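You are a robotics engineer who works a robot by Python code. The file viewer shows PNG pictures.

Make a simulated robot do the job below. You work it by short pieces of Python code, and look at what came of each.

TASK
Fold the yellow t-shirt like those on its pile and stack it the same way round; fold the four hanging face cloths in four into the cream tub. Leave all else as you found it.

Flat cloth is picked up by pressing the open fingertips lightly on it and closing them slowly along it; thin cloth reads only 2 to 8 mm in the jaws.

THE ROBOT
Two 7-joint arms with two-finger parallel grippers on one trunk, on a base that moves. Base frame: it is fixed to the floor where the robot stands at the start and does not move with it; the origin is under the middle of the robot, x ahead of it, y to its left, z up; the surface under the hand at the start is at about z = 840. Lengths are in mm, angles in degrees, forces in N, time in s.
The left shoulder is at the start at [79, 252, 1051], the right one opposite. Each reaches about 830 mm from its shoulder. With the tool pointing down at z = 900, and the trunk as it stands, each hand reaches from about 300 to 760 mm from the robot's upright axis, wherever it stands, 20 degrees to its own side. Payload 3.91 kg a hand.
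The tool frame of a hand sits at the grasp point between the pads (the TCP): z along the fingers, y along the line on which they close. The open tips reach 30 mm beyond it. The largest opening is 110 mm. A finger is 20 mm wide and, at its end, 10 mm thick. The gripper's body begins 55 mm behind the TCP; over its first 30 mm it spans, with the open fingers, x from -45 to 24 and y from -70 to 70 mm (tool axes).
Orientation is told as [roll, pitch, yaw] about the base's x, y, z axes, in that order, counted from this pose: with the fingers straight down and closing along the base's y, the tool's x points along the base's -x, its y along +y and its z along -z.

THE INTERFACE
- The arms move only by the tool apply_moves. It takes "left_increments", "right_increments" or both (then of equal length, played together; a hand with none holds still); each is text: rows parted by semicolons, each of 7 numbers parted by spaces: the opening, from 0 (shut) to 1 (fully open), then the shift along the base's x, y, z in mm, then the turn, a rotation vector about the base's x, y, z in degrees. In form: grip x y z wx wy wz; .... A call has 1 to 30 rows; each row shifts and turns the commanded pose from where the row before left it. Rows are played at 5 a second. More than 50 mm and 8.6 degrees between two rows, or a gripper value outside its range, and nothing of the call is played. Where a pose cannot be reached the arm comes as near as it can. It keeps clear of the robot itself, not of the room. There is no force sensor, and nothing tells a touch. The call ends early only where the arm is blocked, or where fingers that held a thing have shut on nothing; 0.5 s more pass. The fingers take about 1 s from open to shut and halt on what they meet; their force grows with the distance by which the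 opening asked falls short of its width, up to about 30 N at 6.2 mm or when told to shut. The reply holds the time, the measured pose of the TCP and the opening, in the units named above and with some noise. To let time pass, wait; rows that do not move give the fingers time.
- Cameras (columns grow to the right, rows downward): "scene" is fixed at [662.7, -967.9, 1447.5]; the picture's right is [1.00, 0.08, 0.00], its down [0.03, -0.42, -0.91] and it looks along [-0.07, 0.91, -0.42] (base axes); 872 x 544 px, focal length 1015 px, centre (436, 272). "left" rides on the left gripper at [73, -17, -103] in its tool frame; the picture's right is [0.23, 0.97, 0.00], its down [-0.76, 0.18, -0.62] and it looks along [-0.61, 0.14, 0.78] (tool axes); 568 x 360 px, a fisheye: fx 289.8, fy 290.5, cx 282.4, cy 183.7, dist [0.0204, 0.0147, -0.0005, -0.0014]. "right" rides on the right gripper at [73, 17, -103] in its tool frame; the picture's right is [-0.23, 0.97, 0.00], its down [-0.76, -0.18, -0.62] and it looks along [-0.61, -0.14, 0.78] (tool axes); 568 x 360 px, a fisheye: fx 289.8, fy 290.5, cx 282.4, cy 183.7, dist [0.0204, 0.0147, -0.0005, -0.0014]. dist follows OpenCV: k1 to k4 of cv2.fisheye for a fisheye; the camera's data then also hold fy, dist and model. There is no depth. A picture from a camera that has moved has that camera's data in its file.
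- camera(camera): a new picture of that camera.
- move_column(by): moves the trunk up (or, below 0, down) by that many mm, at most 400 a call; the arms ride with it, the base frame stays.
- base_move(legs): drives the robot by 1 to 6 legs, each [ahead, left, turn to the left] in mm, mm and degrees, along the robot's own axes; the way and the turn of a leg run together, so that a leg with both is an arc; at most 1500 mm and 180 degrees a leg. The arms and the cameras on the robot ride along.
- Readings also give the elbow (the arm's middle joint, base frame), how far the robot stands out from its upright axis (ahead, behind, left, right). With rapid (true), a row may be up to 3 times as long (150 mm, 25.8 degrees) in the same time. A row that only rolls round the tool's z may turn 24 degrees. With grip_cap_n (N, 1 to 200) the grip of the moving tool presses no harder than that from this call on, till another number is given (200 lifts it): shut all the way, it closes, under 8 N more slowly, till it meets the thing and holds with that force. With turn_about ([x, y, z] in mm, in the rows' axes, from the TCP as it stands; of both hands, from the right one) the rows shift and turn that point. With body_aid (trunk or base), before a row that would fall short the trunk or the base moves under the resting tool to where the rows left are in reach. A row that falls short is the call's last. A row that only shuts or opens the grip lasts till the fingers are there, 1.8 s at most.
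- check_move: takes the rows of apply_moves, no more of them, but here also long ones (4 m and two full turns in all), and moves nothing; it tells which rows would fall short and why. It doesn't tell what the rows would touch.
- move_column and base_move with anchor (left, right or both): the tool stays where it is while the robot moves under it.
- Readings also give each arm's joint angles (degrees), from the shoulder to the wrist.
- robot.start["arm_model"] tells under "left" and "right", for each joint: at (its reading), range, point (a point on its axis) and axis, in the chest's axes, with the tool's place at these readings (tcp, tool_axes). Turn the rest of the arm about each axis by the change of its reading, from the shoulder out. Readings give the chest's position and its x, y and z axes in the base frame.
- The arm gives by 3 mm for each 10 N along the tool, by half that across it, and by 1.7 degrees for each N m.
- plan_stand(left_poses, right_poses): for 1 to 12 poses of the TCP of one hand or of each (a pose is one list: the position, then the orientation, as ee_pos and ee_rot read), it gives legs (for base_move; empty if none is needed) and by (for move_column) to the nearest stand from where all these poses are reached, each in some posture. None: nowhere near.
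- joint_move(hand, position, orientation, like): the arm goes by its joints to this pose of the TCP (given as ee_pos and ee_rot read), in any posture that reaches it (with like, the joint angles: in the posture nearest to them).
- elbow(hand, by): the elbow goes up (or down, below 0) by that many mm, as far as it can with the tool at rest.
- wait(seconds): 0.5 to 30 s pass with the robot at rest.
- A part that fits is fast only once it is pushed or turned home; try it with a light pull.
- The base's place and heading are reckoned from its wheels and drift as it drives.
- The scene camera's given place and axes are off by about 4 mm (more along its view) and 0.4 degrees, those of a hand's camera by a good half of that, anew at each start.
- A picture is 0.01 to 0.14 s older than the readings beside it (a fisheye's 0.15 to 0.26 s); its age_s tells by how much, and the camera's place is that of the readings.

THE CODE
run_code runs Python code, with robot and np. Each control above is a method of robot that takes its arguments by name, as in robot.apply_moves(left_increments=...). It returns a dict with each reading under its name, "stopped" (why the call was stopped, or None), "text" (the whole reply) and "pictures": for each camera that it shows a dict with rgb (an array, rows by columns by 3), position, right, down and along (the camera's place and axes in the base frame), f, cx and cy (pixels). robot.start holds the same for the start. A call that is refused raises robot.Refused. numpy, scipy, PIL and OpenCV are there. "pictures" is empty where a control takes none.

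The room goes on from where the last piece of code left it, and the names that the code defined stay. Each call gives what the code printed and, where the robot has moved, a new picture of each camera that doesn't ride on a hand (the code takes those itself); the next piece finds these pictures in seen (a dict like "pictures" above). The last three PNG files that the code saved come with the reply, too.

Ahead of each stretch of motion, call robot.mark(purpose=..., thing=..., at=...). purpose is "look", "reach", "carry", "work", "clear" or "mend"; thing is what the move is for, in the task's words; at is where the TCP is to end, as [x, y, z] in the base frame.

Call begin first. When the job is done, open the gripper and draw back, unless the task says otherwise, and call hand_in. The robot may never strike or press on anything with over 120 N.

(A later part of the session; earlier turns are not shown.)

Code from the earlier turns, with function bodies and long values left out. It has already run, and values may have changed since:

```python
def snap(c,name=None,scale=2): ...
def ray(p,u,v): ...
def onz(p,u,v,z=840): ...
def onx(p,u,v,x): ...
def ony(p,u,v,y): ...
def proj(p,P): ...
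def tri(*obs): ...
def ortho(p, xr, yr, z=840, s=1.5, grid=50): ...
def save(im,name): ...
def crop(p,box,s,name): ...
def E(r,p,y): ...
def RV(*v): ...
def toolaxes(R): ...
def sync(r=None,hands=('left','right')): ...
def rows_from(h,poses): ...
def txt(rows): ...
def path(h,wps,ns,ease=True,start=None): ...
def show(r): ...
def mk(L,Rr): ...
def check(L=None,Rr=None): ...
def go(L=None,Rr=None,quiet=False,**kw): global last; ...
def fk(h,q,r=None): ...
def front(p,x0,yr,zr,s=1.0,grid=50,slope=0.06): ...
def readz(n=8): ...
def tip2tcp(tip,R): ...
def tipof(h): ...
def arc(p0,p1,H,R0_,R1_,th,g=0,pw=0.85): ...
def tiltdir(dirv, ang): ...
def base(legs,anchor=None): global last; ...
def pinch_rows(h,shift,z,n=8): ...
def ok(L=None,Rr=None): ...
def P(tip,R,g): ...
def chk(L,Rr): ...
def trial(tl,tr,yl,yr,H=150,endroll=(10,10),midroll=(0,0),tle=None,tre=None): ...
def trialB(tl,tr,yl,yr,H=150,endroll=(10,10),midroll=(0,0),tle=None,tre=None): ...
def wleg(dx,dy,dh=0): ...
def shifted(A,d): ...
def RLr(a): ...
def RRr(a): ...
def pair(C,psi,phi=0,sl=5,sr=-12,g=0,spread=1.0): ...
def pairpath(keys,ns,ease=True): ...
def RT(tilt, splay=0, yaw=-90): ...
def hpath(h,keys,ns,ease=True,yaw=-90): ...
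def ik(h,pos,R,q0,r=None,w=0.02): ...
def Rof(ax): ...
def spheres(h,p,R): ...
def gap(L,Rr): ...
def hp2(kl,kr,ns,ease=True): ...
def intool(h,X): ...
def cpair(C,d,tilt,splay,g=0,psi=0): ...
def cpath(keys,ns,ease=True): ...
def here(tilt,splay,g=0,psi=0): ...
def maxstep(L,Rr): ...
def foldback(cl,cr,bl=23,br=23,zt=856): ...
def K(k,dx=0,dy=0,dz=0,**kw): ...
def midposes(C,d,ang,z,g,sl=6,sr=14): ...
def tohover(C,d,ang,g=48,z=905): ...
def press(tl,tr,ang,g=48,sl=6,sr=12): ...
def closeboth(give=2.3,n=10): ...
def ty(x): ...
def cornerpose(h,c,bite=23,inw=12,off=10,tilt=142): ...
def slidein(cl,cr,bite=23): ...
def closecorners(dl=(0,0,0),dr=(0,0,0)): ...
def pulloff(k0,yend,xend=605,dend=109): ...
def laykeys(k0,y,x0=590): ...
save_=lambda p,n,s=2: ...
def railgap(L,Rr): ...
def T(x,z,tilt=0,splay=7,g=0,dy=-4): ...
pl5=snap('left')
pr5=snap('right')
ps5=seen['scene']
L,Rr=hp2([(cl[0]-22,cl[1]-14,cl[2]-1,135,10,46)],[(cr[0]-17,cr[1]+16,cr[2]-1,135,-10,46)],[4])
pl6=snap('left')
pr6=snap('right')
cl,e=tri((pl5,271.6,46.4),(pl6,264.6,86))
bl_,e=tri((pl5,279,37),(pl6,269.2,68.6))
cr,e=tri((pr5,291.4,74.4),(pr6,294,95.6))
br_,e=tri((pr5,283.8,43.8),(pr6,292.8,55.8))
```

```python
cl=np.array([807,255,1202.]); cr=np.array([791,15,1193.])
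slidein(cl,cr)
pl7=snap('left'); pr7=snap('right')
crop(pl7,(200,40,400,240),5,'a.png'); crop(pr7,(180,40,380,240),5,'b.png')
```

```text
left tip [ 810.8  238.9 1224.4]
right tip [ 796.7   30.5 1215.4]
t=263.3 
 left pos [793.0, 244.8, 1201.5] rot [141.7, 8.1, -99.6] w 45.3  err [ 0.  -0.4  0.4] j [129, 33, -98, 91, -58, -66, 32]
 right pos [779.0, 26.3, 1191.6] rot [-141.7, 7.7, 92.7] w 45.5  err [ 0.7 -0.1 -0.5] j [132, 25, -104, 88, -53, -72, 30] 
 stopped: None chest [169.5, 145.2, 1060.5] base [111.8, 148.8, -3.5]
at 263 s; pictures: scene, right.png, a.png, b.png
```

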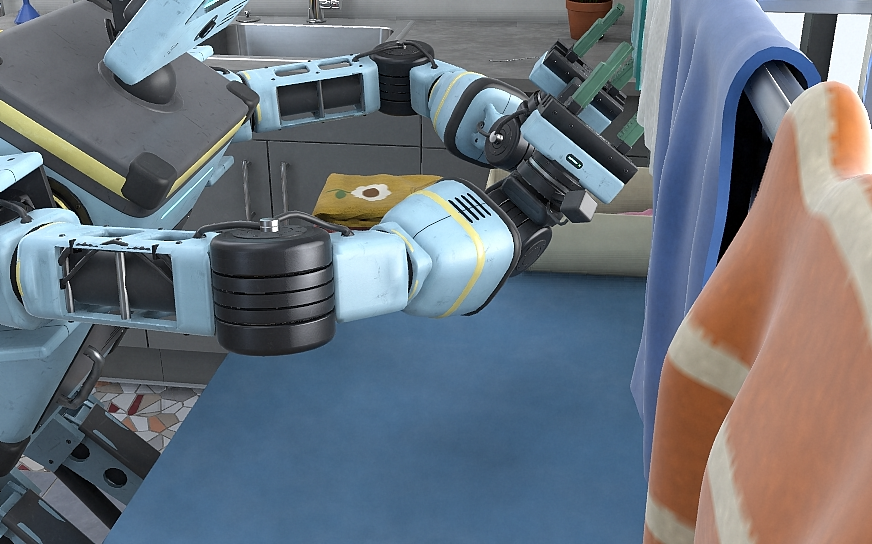

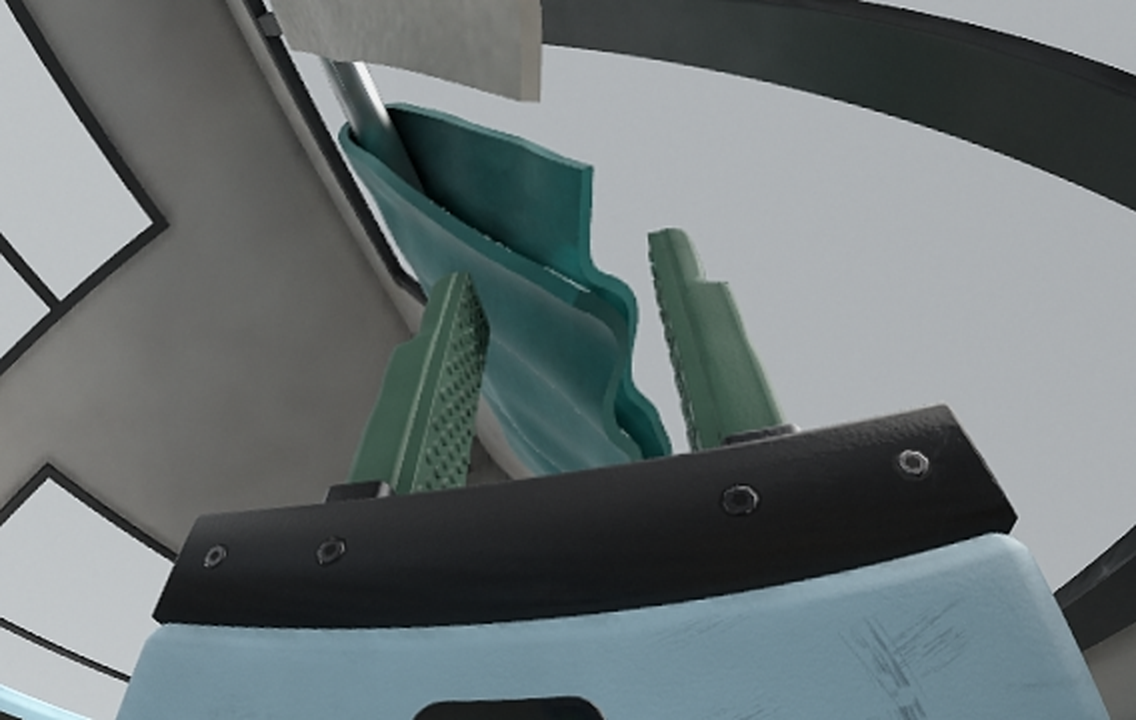

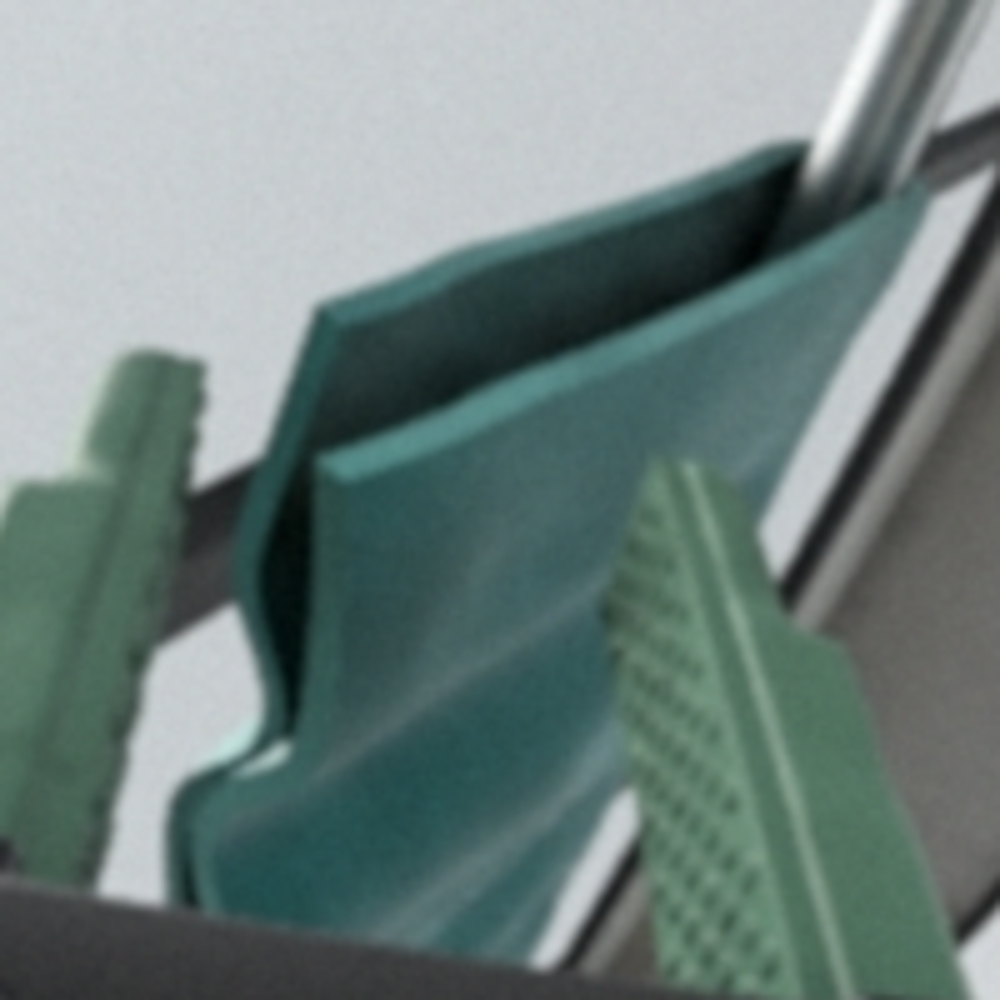

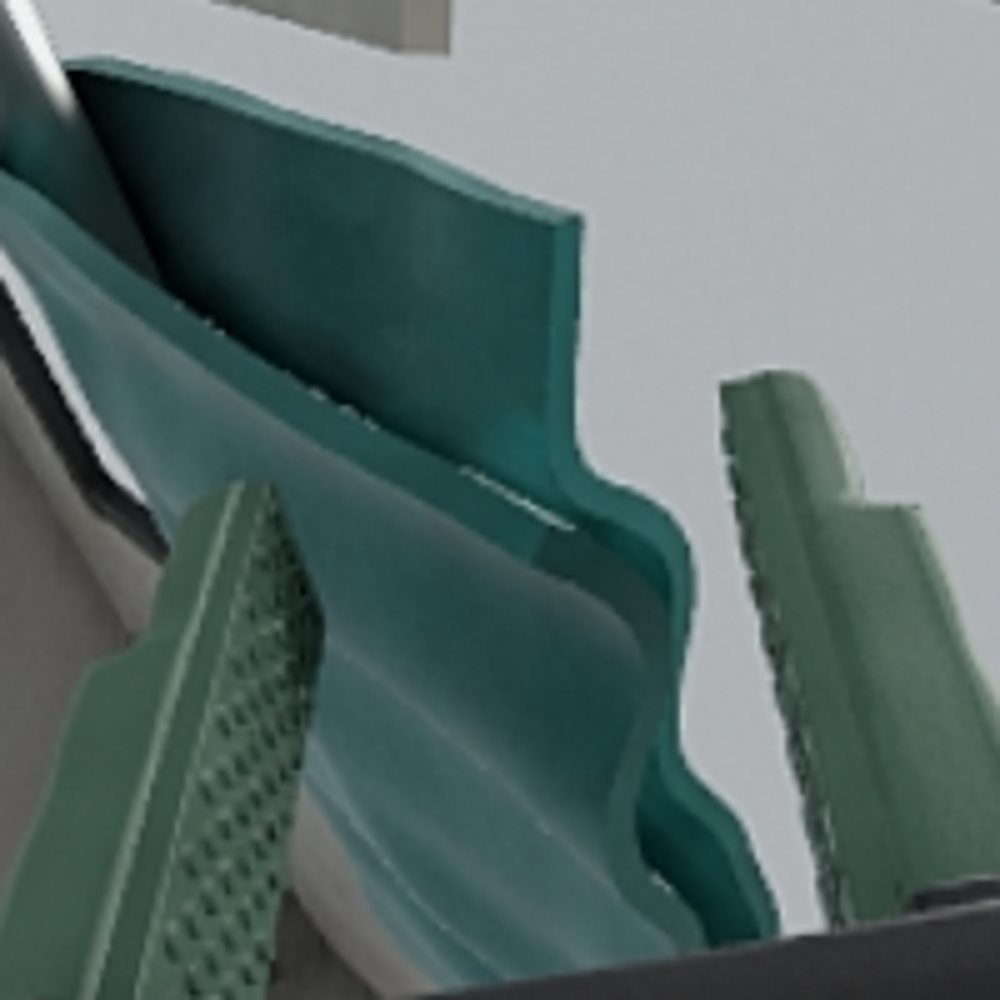

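```python
X,e=tri((pl5,271.8,46.6),(pl6,264.8,86.6),(pl7,264.6,133.6)); print('LF',X,e,intool('left',X))
X,e=tri((pl5,279,37),(pl6,269.2,68.8),(pl7,265,103)); print('LB',X,e,intool('left',X))
X,e=tri((pr5,290.5,77),(pr6,293,100),(pr7,291,149.6)); print('RF',X,e,intool('right',X))
for px in [(300,156),(308,163),(312,172),(310,185),(305,202)]:
    Y=onz(pr7,*px,X[2]); print(px,Y,intool('right',Y))
for px in [(293,85),(292,135),(303,142),(314,150)]:
    Y=onz(pr7,*px,1222); print('back',px,Y,intool('right',Y))
for px in [(264,160),(262,185)]:
    Y=onz(pl7,*px,1202); print('lf',px,Y,intool('left',Y))
for px in [(256,130),(250,155)]:
    Y=onz(pl7,*px,1224); print('lb',px,Y,intool('left',Y))
```

```text
LF [ 808.3  253.6 1203.6] [0.6, 0.8, 0.2] [ 11.1 -10.1   9.3]
LB [ 826.8  250.1 1224. ] [0.6, 0.4, 0.2] [ 13.5 -12.3  36.9]
RF [ 786.7   18.7 1194.6] [1.1, 1.4, 2.2] [8.4 5.5 6.1]
(300, 156) [ 793.1   28.3 1194.6] [-0.9 10.  11.3]
(308, 163) [ 797.1   35.8 1194.6] [-8.  12.8 14.8]
(312, 172) [ 798.7   43.3 1194.6] [-15.4  13.7  16.8]
(310, 185) [ 796.    51.  1194.6] [-23.1  11.3  16.3]
(305, 202) [ 790.8   60.4 1194.6] [-32.7   6.7  14.3]
back (293, 85) [ 816.8    9.6 1222. ] [22.5 12.7 44.6]
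back (292, 135) [ 809.7   39.1 1222. ] [-7.   5.7 44.3]
back (303, 142) [ 816.7   48.8 1222. ] [-16.3  10.7  49.9]
back (314, 150) [ 824.4   60.4 1222. ] [-27.4  16.2  56.2]
lf (264, 160) [ 803.8  241.5 1202. ] [-1.7 -8.1  7.9]
lf (262, 185) [ 800.4  225.9 1202. ] [-17.5  -6.2   9.2]
lb (256, 130) [ 827.5  230.6 1224. ] [ -5.4 -13.8  41.4]
lb (250, 155) [ 826.9  210.3 1224. ] [-25.3 -14.3  45.3]
at 263 s; pictures: none, as the robot has not moved
```

```python
closecorners((0,0,1),(-3,2,5))
pl8=snap('left'); pr8=snap('right'); print(np.round(here(142,10),1))
```

```text
t=269.7 
 left pos [793.1, 245.2, 1202.0] rot [141.6, 8.1, -99.6] w 2.9  err [-0.5  0.2  0.1] j [129, 34, -98, 91, -58, -66, 32]
 right pos [783.2, 30.0, 1193.9] rot [-141.6, 7.8, 92.7] w 3.7  err [ 0.4  0.  -0.4] j [132, 24, -104, 86, -53, -72, 31] 
 stopped: None chest [169.5, 145.3, 1060.5] base [111.8, 148.8, -3.5]
[ 806.3  136.4 1221.4  102.5  142.    10.     0.     0. ]
at 270 s; pictures: scene, left.png, right.png
```

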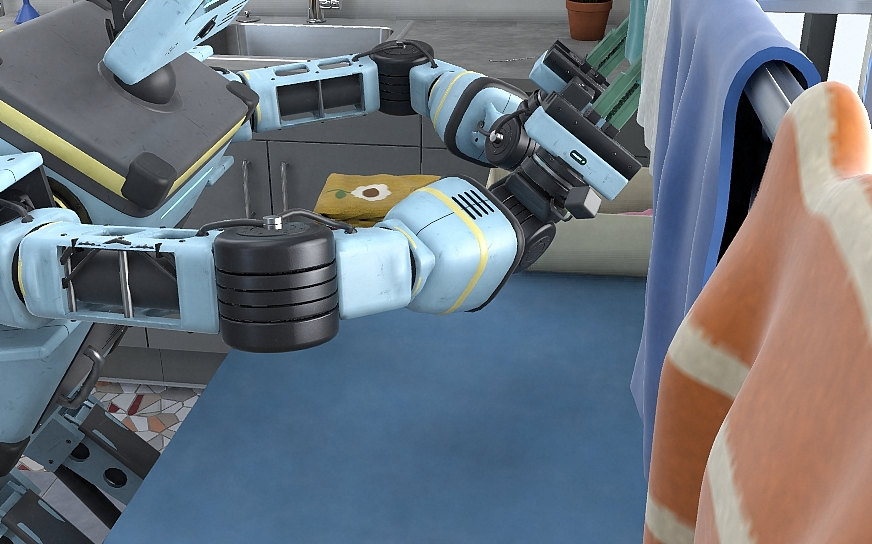

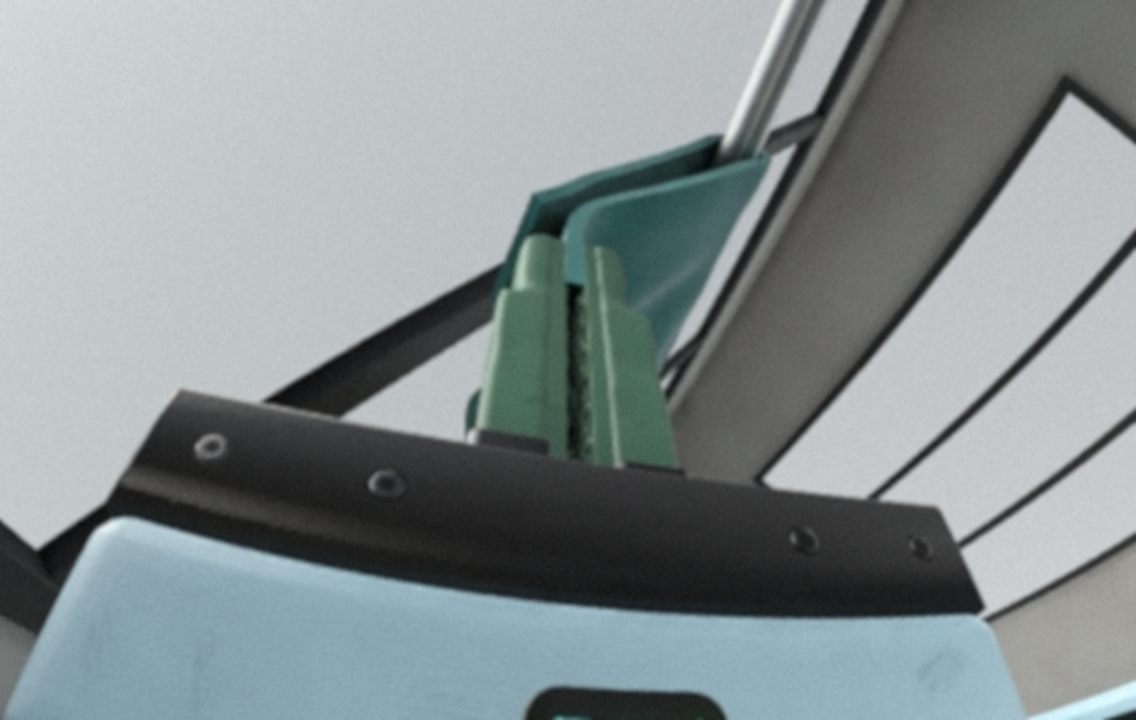

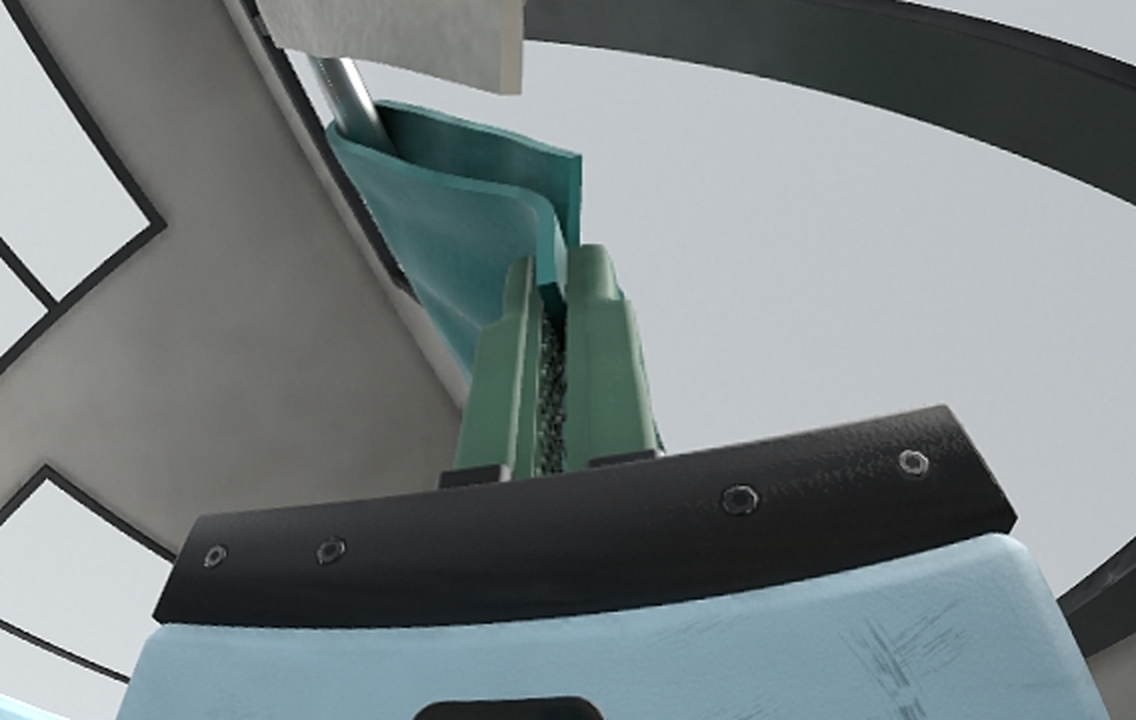

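```python
k0=here(142,10)
keys=[k0,[755,136,1255,103,115,15,0,0],[697,131,1303,104,88,22,0,0],[630,127,1328,105,66,25,0,0],[590,125,1296,105,50,23,0,0]]
L,Rr=cpath(keys,[5,5,5,4]); ok(L,Rr)
robot.mark(purpose='carry',thing='teal face cloth: off the rail to the table',at=[float(v) for v in L[-1][0]])
go(L,Rr)
pl8=snap('left'); pr8=snap('right')
```

```text
right hand would fall short: row 12, 13, 14, 15, 16, 17, 18, 19 (row 12: the arm would meet the robot's body; short by 13.0 mm and 4.0 degrees; another posture of the arm reaches the last pose; with body_aid the robot looks for a place from which the rows are in reach)
Traceback (most recent call last):
  File "code117", line 3, in <module>
    L,Rr=cpath(keys,[5,5,5,4]); ok(L,Rr)
                                ~~^^^^^^
  File "code24", line 6, in ok
    if 'every row is in reach' not in r['text']: print(r['text']); raise RuntimeError('not in reach')
                                                                   ^^^^^^^^^^^^^^^^^^^^^^^^^^^^^^^^^^
RuntimeError: not in reach
at 270 s; pictures: scene
```

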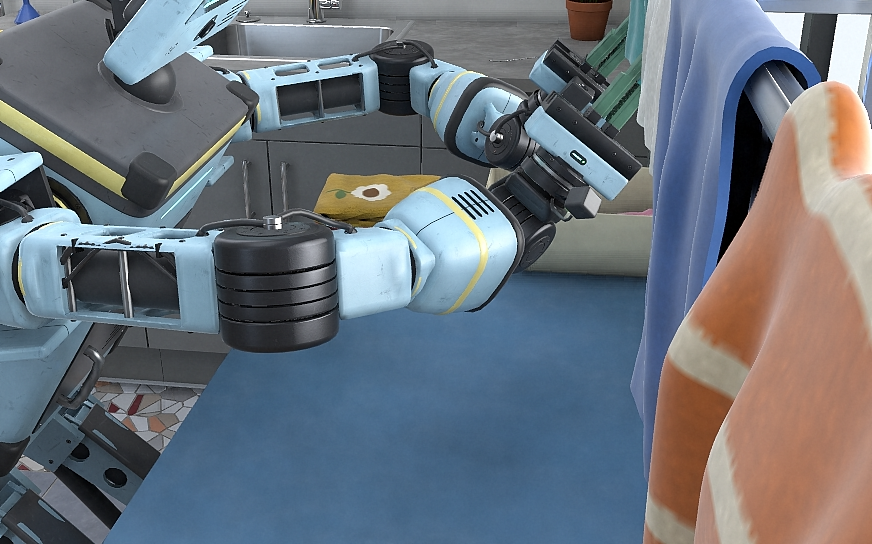

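```python
def tryk(keys,ns):
    L,Rr=cpath(keys,ns)
    t=robot.check_move(**mk(L,Rr))['text']
    return t[:230]
for yy in (105,115,125,140):
  for sp in (25,30):
    keys=[k0,[755,136,1255,103,115,16,0,0],[697,136+(yy-136)*.5,1303,104,88,sp-2,0,0],[630,yy,1325,105,66,sp,0,0],[590,yy,1290,105,48,sp-2,0,0]]
    print(yy,sp,tryk(keys,[5,5,5,4]))
```

```text
105 25 every row is in reach
105 30 every row is in reach
115 25 every row is in reach
115 30 every row is in reach
125 25 every row is in reach
125 30 every row is in reach
140 25 right hand would fall short: row 12, 13, 14, 15, 16, 17, 18, 19 (row 12: the arm would meet the robot's body; short by 17.0 mm and 5.0 degrees; another posture of the arm reaches the last pose; with body_aid the robot looks for a 
140 30 every row is in reach
at 270 s; pictures: scene
```

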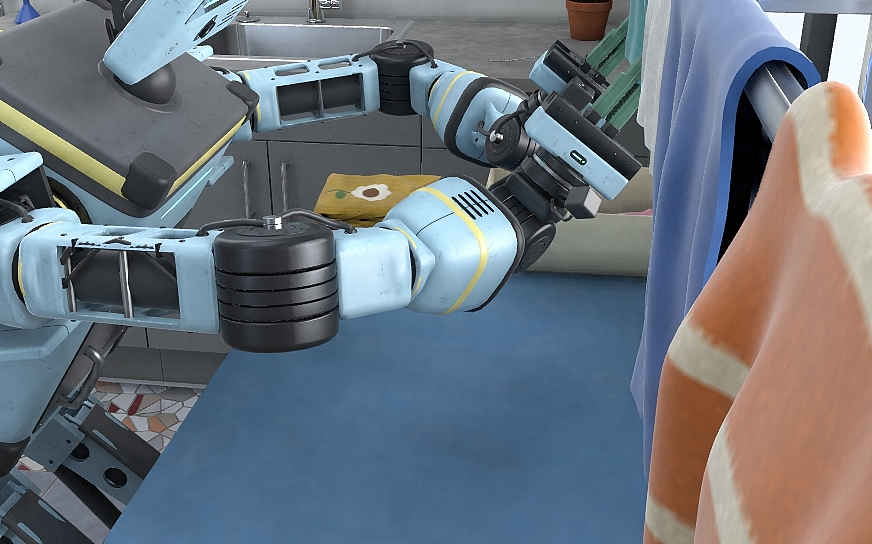

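```python
yy=117; sp=26
keys=[k0,[755,136,1255,103,115,16,0,0],[697,136+(yy-136)*.5,1303,104,88,sp-2,0,0],[630,yy,1325,105,66,sp,0,0],[590,yy,1290,105,48,sp-2,0,0]]
L,Rr=cpath(keys,[5,5,5,4]); ok(L,Rr)
robot.mark(purpose='carry',thing='teal face cloth: off the rail to the table',at=[float(v) for v in L[-1][0]])
go(L,Rr)
pl8=snap('left'); pr8=snap('right')
```

```text
t=274.0 
 left pos [576.2, 235.2, 1311.4] rot [50.7, -15.6, -111.8] w 2.9  err [-0.6 -0.  -0.4] j [155, 34, -57, 99, 92, -94, -28]
 right pos [563.2, 1.3, 1304.9] rot [-50.7, -15.9, 104.8] w 3.7  err [0.7 0.  0.1] j [155, 36, -58, 101, 93, -93, -28] 
 stopped: None chest [169.9, 145.3, 1059.5] base [111.8, 148.8, -3.5]
at 274 s; pictures: scene, left.png, right.png
```

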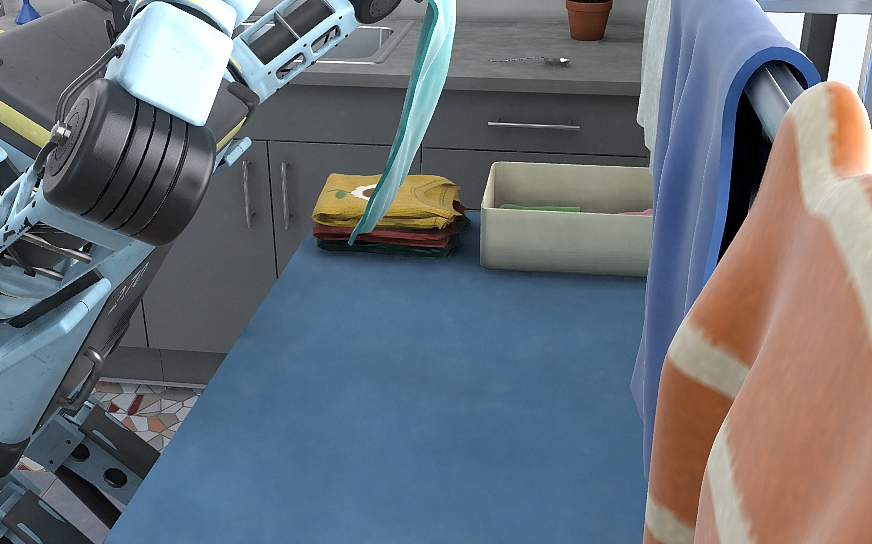

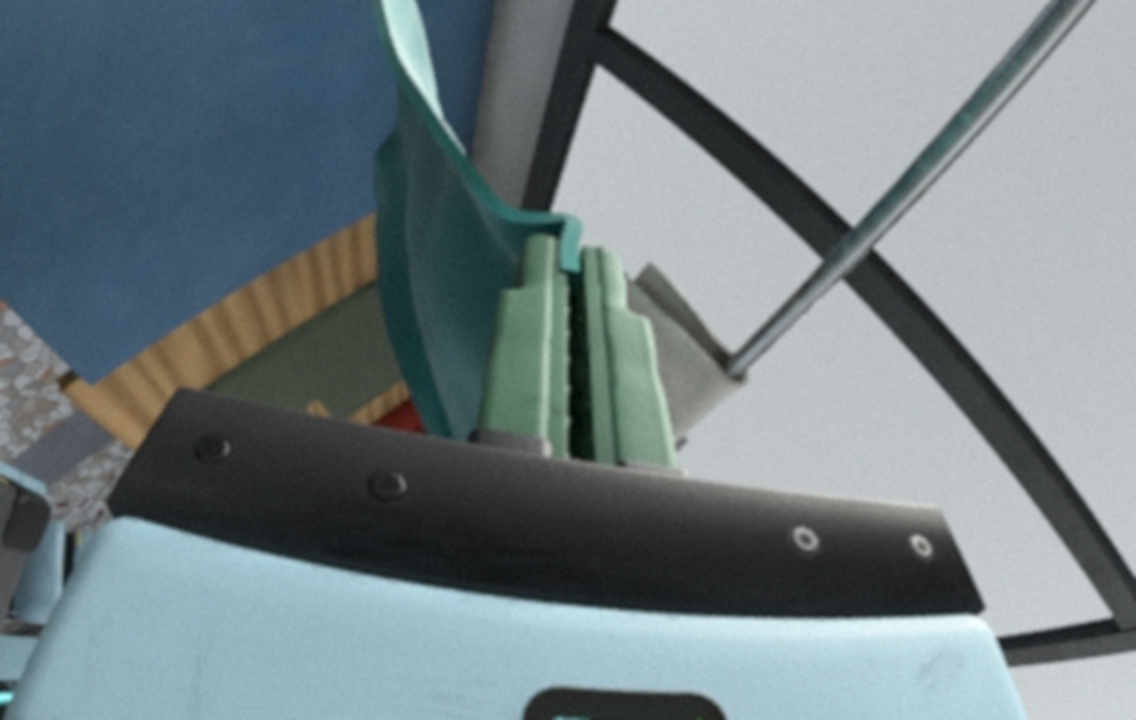

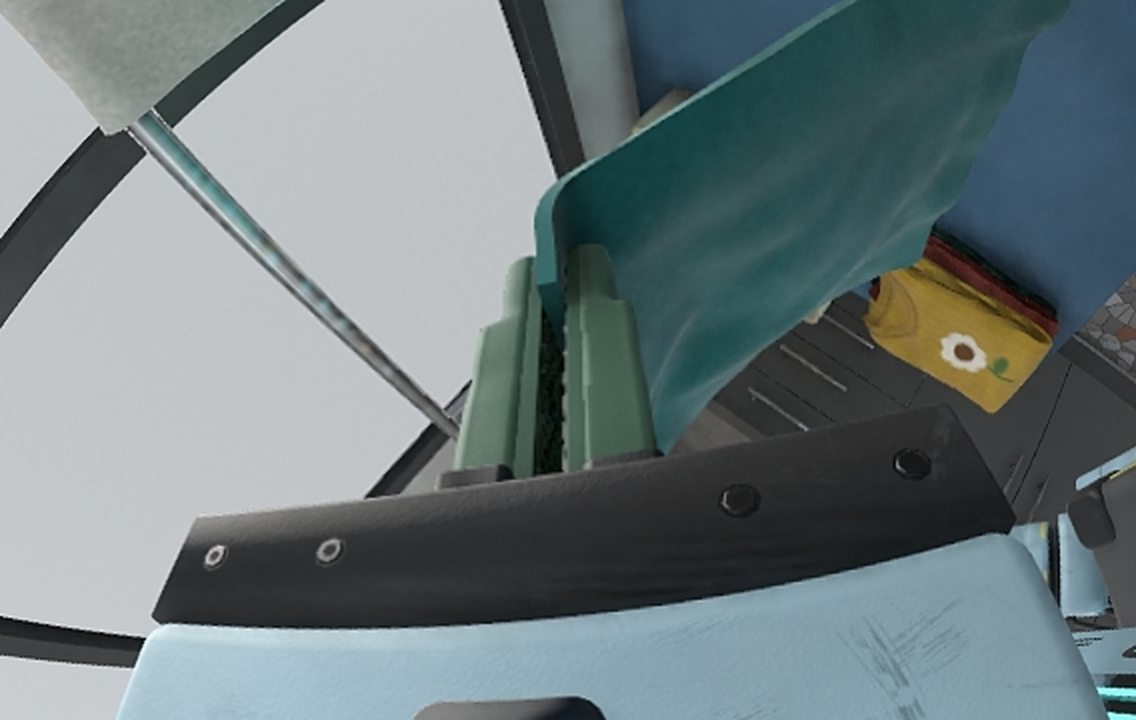

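```python
k0=here(48,24); keys=laykeys(k0,123)
print(np.round(keys)); print(tryk(keys,[6,2,3,4]))
ps8=snap('scene'); pl8=snap('left')
```

```text
[[ 590.  117. 1290.  105.   48.   24.    0.    0.]
 [ 592.  126. 1150.  105.   22.   23.    0.    0.]
 [ 615.  124. 1105.  105.   20.   19.    0.    0.]
 [ 680.  120. 1048.  105.   22.   14.    0.    0.]
 [ 755.  115.  980.  105.   24.   10.    0.    0.]]
every row is in reach
at 278 s; pictures: scene, scene.png, left.png
```

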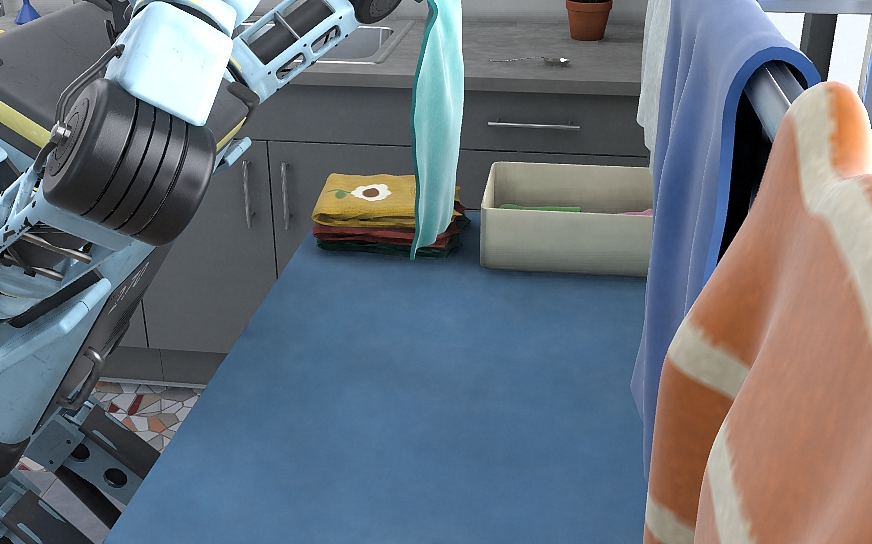

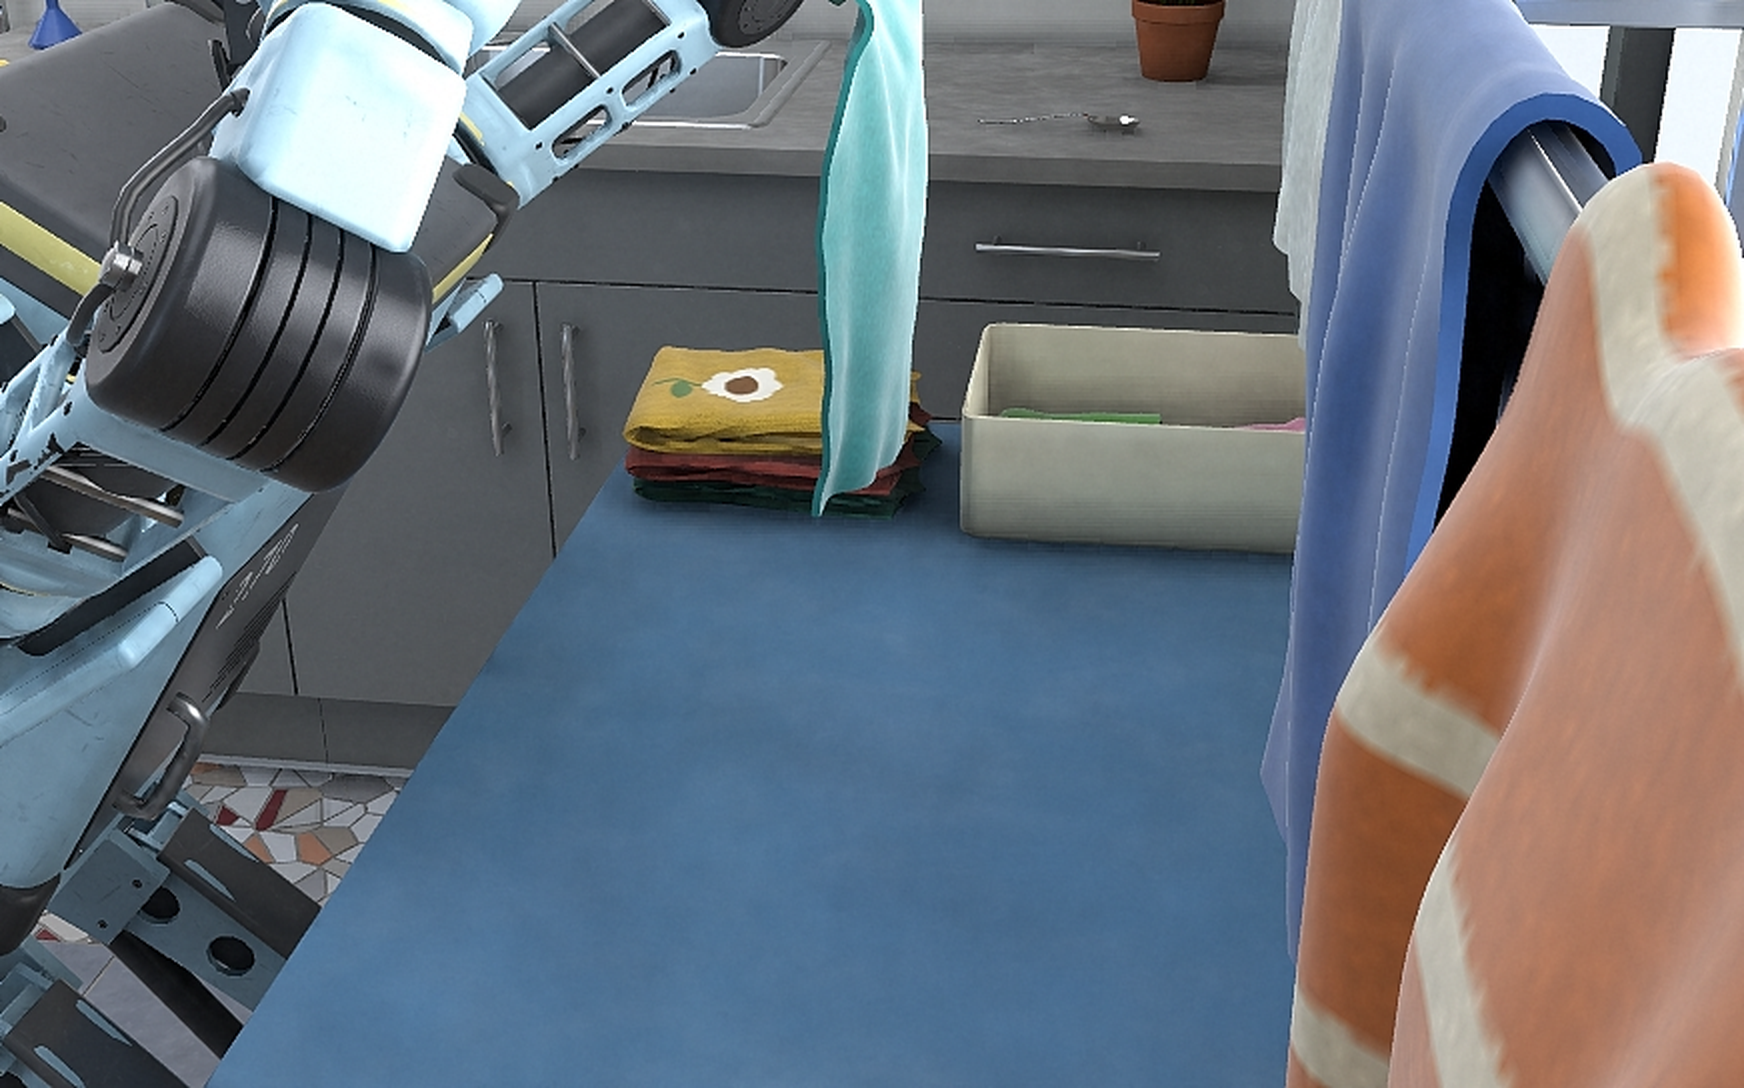

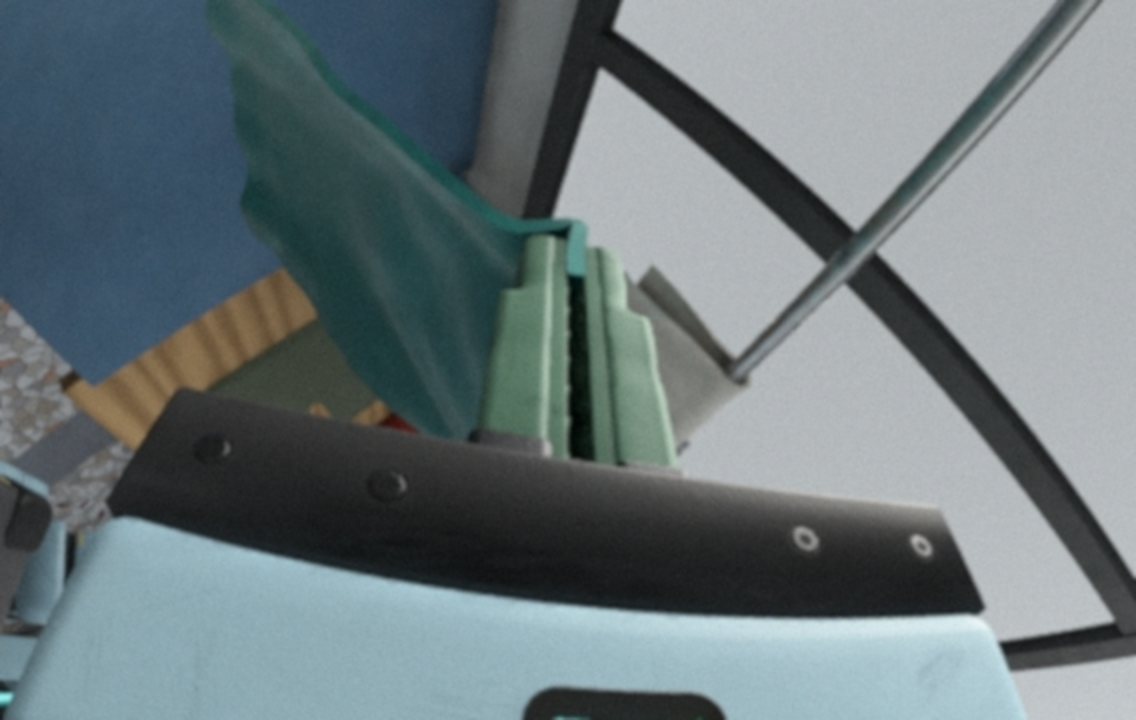

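```python
print(ony(ps8,412,259,0))
L,Rr=cpath(keys,[6,2,3,4]); ok(L,Rr)
robot.mark(purpose='work',thing='teal face cloth: fold in half',at=[float(v) for v in L[-1][0]])
go(L,Rr)
pl7=snap('left'); pr7=snap('right'); ps7=snap('scene')
```

```text
[ 563.5    0.  1015.1]
t=282.9 
 left pos [749.8, 226.0, 1010.3] rot [24.5, -9.0, -97.8] w 2.9  err [ 0.1  0.3 -0.2] j [130, 28, -77, 86, 81, -85, -35]
 right pos [737.1, 5.7, 1002.7] rot [-24.2, -9.4, 90.6] w 3.7  err [ 0.8 -0.  -0.8] j [131, 28, -79, 86, 81, -84, -34] 
 stopped: None chest [170.3, 145.2, 1057.3] base [111.8, 148.8, -3.5]
at 284 s; pictures: scene, left.png, right.png, scene.png
```

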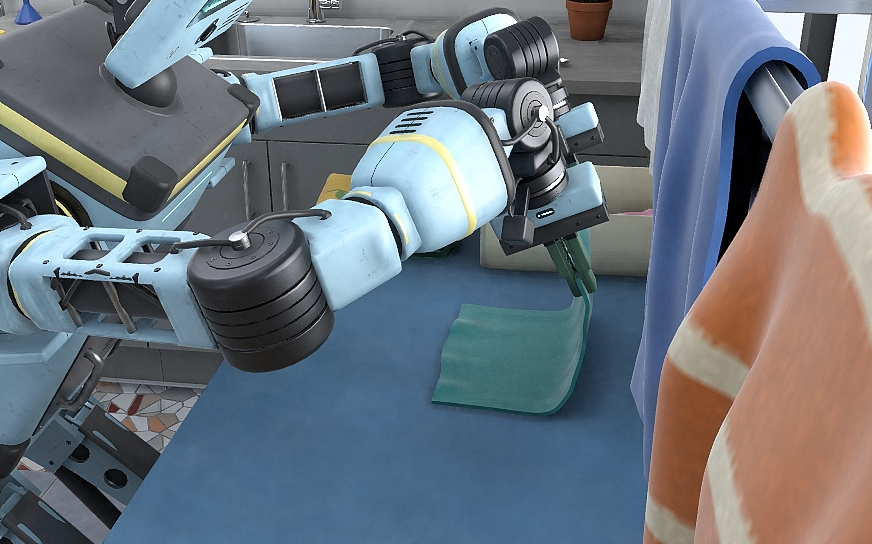

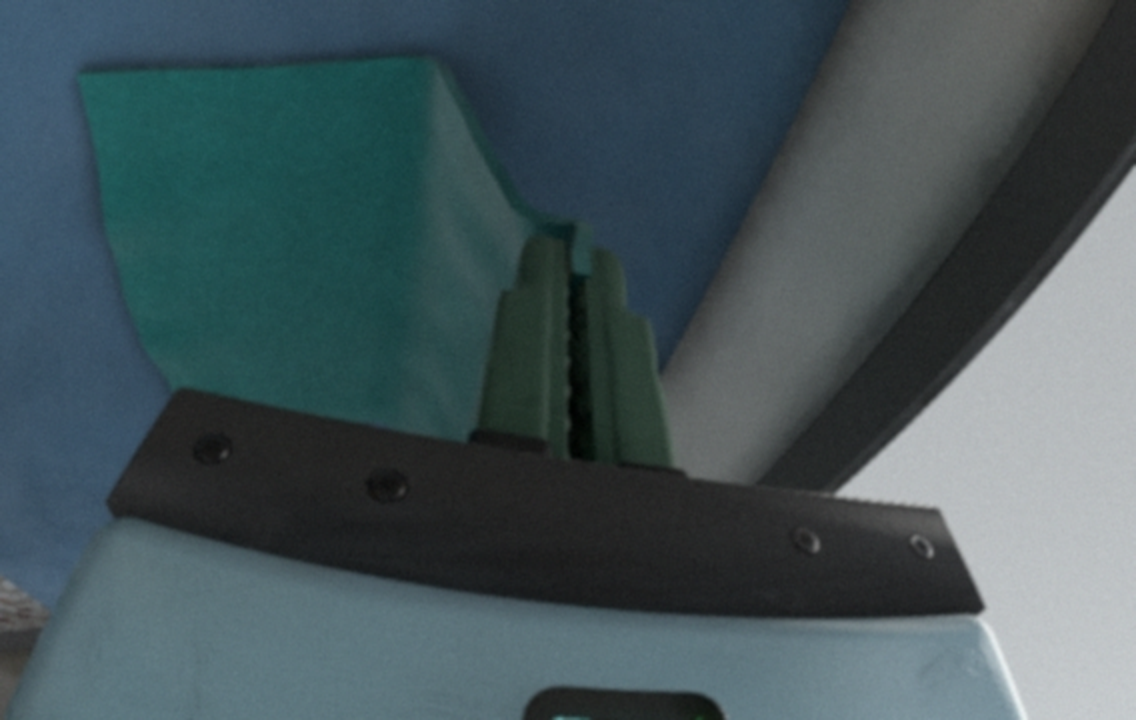

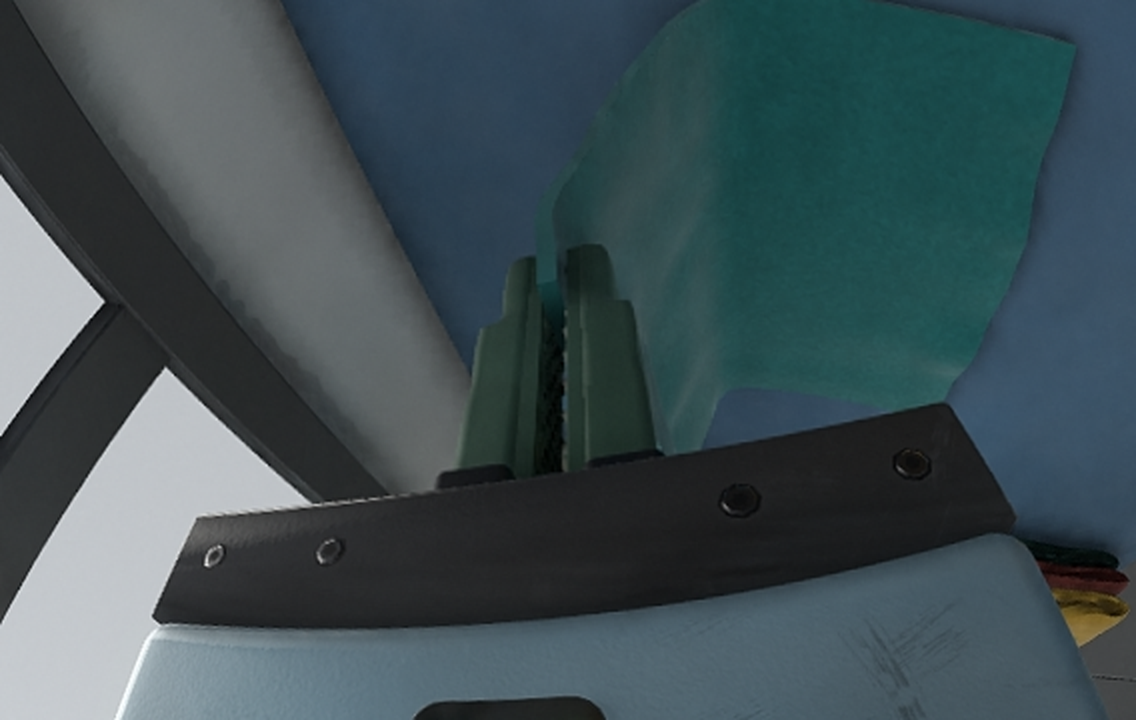

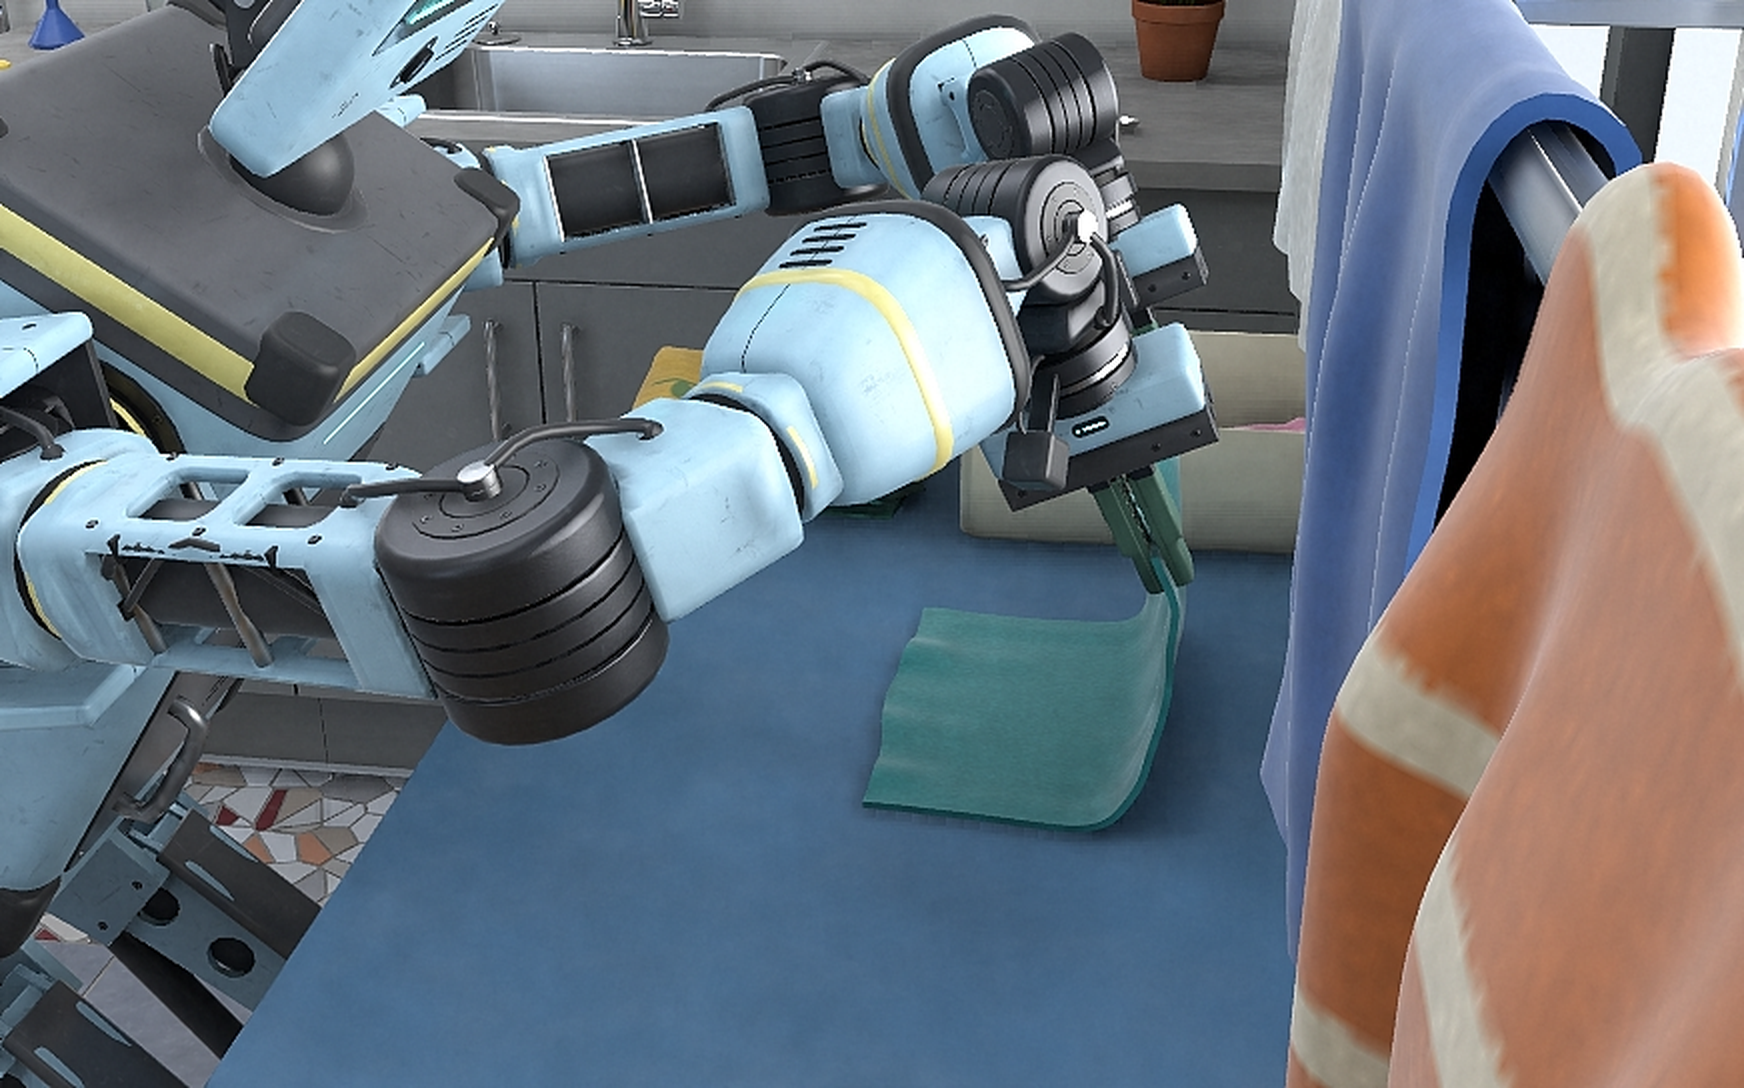

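```python
cl=onz(pl7,40,36.5,850); cr=onz(pr7,538,22.5,843); print(cl,cr, onz(ps7,461.5,304,846),onz(ps7,431.5,402,846))
keys=foldback(cl,cr,26,25); print(np.round(keys,1))
L,Rr=cpath(keys,[4,4,4]); ok(L,Rr)
go(L,Rr)
pl8=snap('left'); pr8=snap('right'); ps8=snap('scene'); crop(ps8,(380,240,620,440),5,'scene.png')
```

```text
[609.9 242.9 850. ] [587.3  -6.1 843. ] [604.6 237.3 846. ] [584.4  -8.4 846. ]
end [624.1 117.1 846.5] psi -1.9 spacing 111.99130342493193 104.99999999999999
[[755.  115.  980.  105.   24.   10.    0.    0. ]
 [711.8 115.7 955.  105.   30.   10.    0.   -0.8]
 [660.7 116.5 910.  105.   38.   10.    0.   -1.5]
 [624.1 117.1 856.  105.   44.   10.    0.   -1.9]]
t=286.8 
 left pos [614.0, 228.5, 880.9] rot [44.4, -7.0, -102.6] w 2.9  err [-0.1 -0.3  0.1] j [115, 42, -88, 132, 40, -80, -3]
 right pos [593.7, 9.1, 873.4] rot [-44.2, -7.3, 91.7] w 3.7  err [ 0.5 -0.2 -0.4] j [116, 41, -91, 134, 38, -83, 4] 
 stopped: None chest [169.6, 145.5, 1060.2] base [111.8, 148.8, -3.5]
at 287 s; pictures: scene, left.png, right.png, scene.png
```

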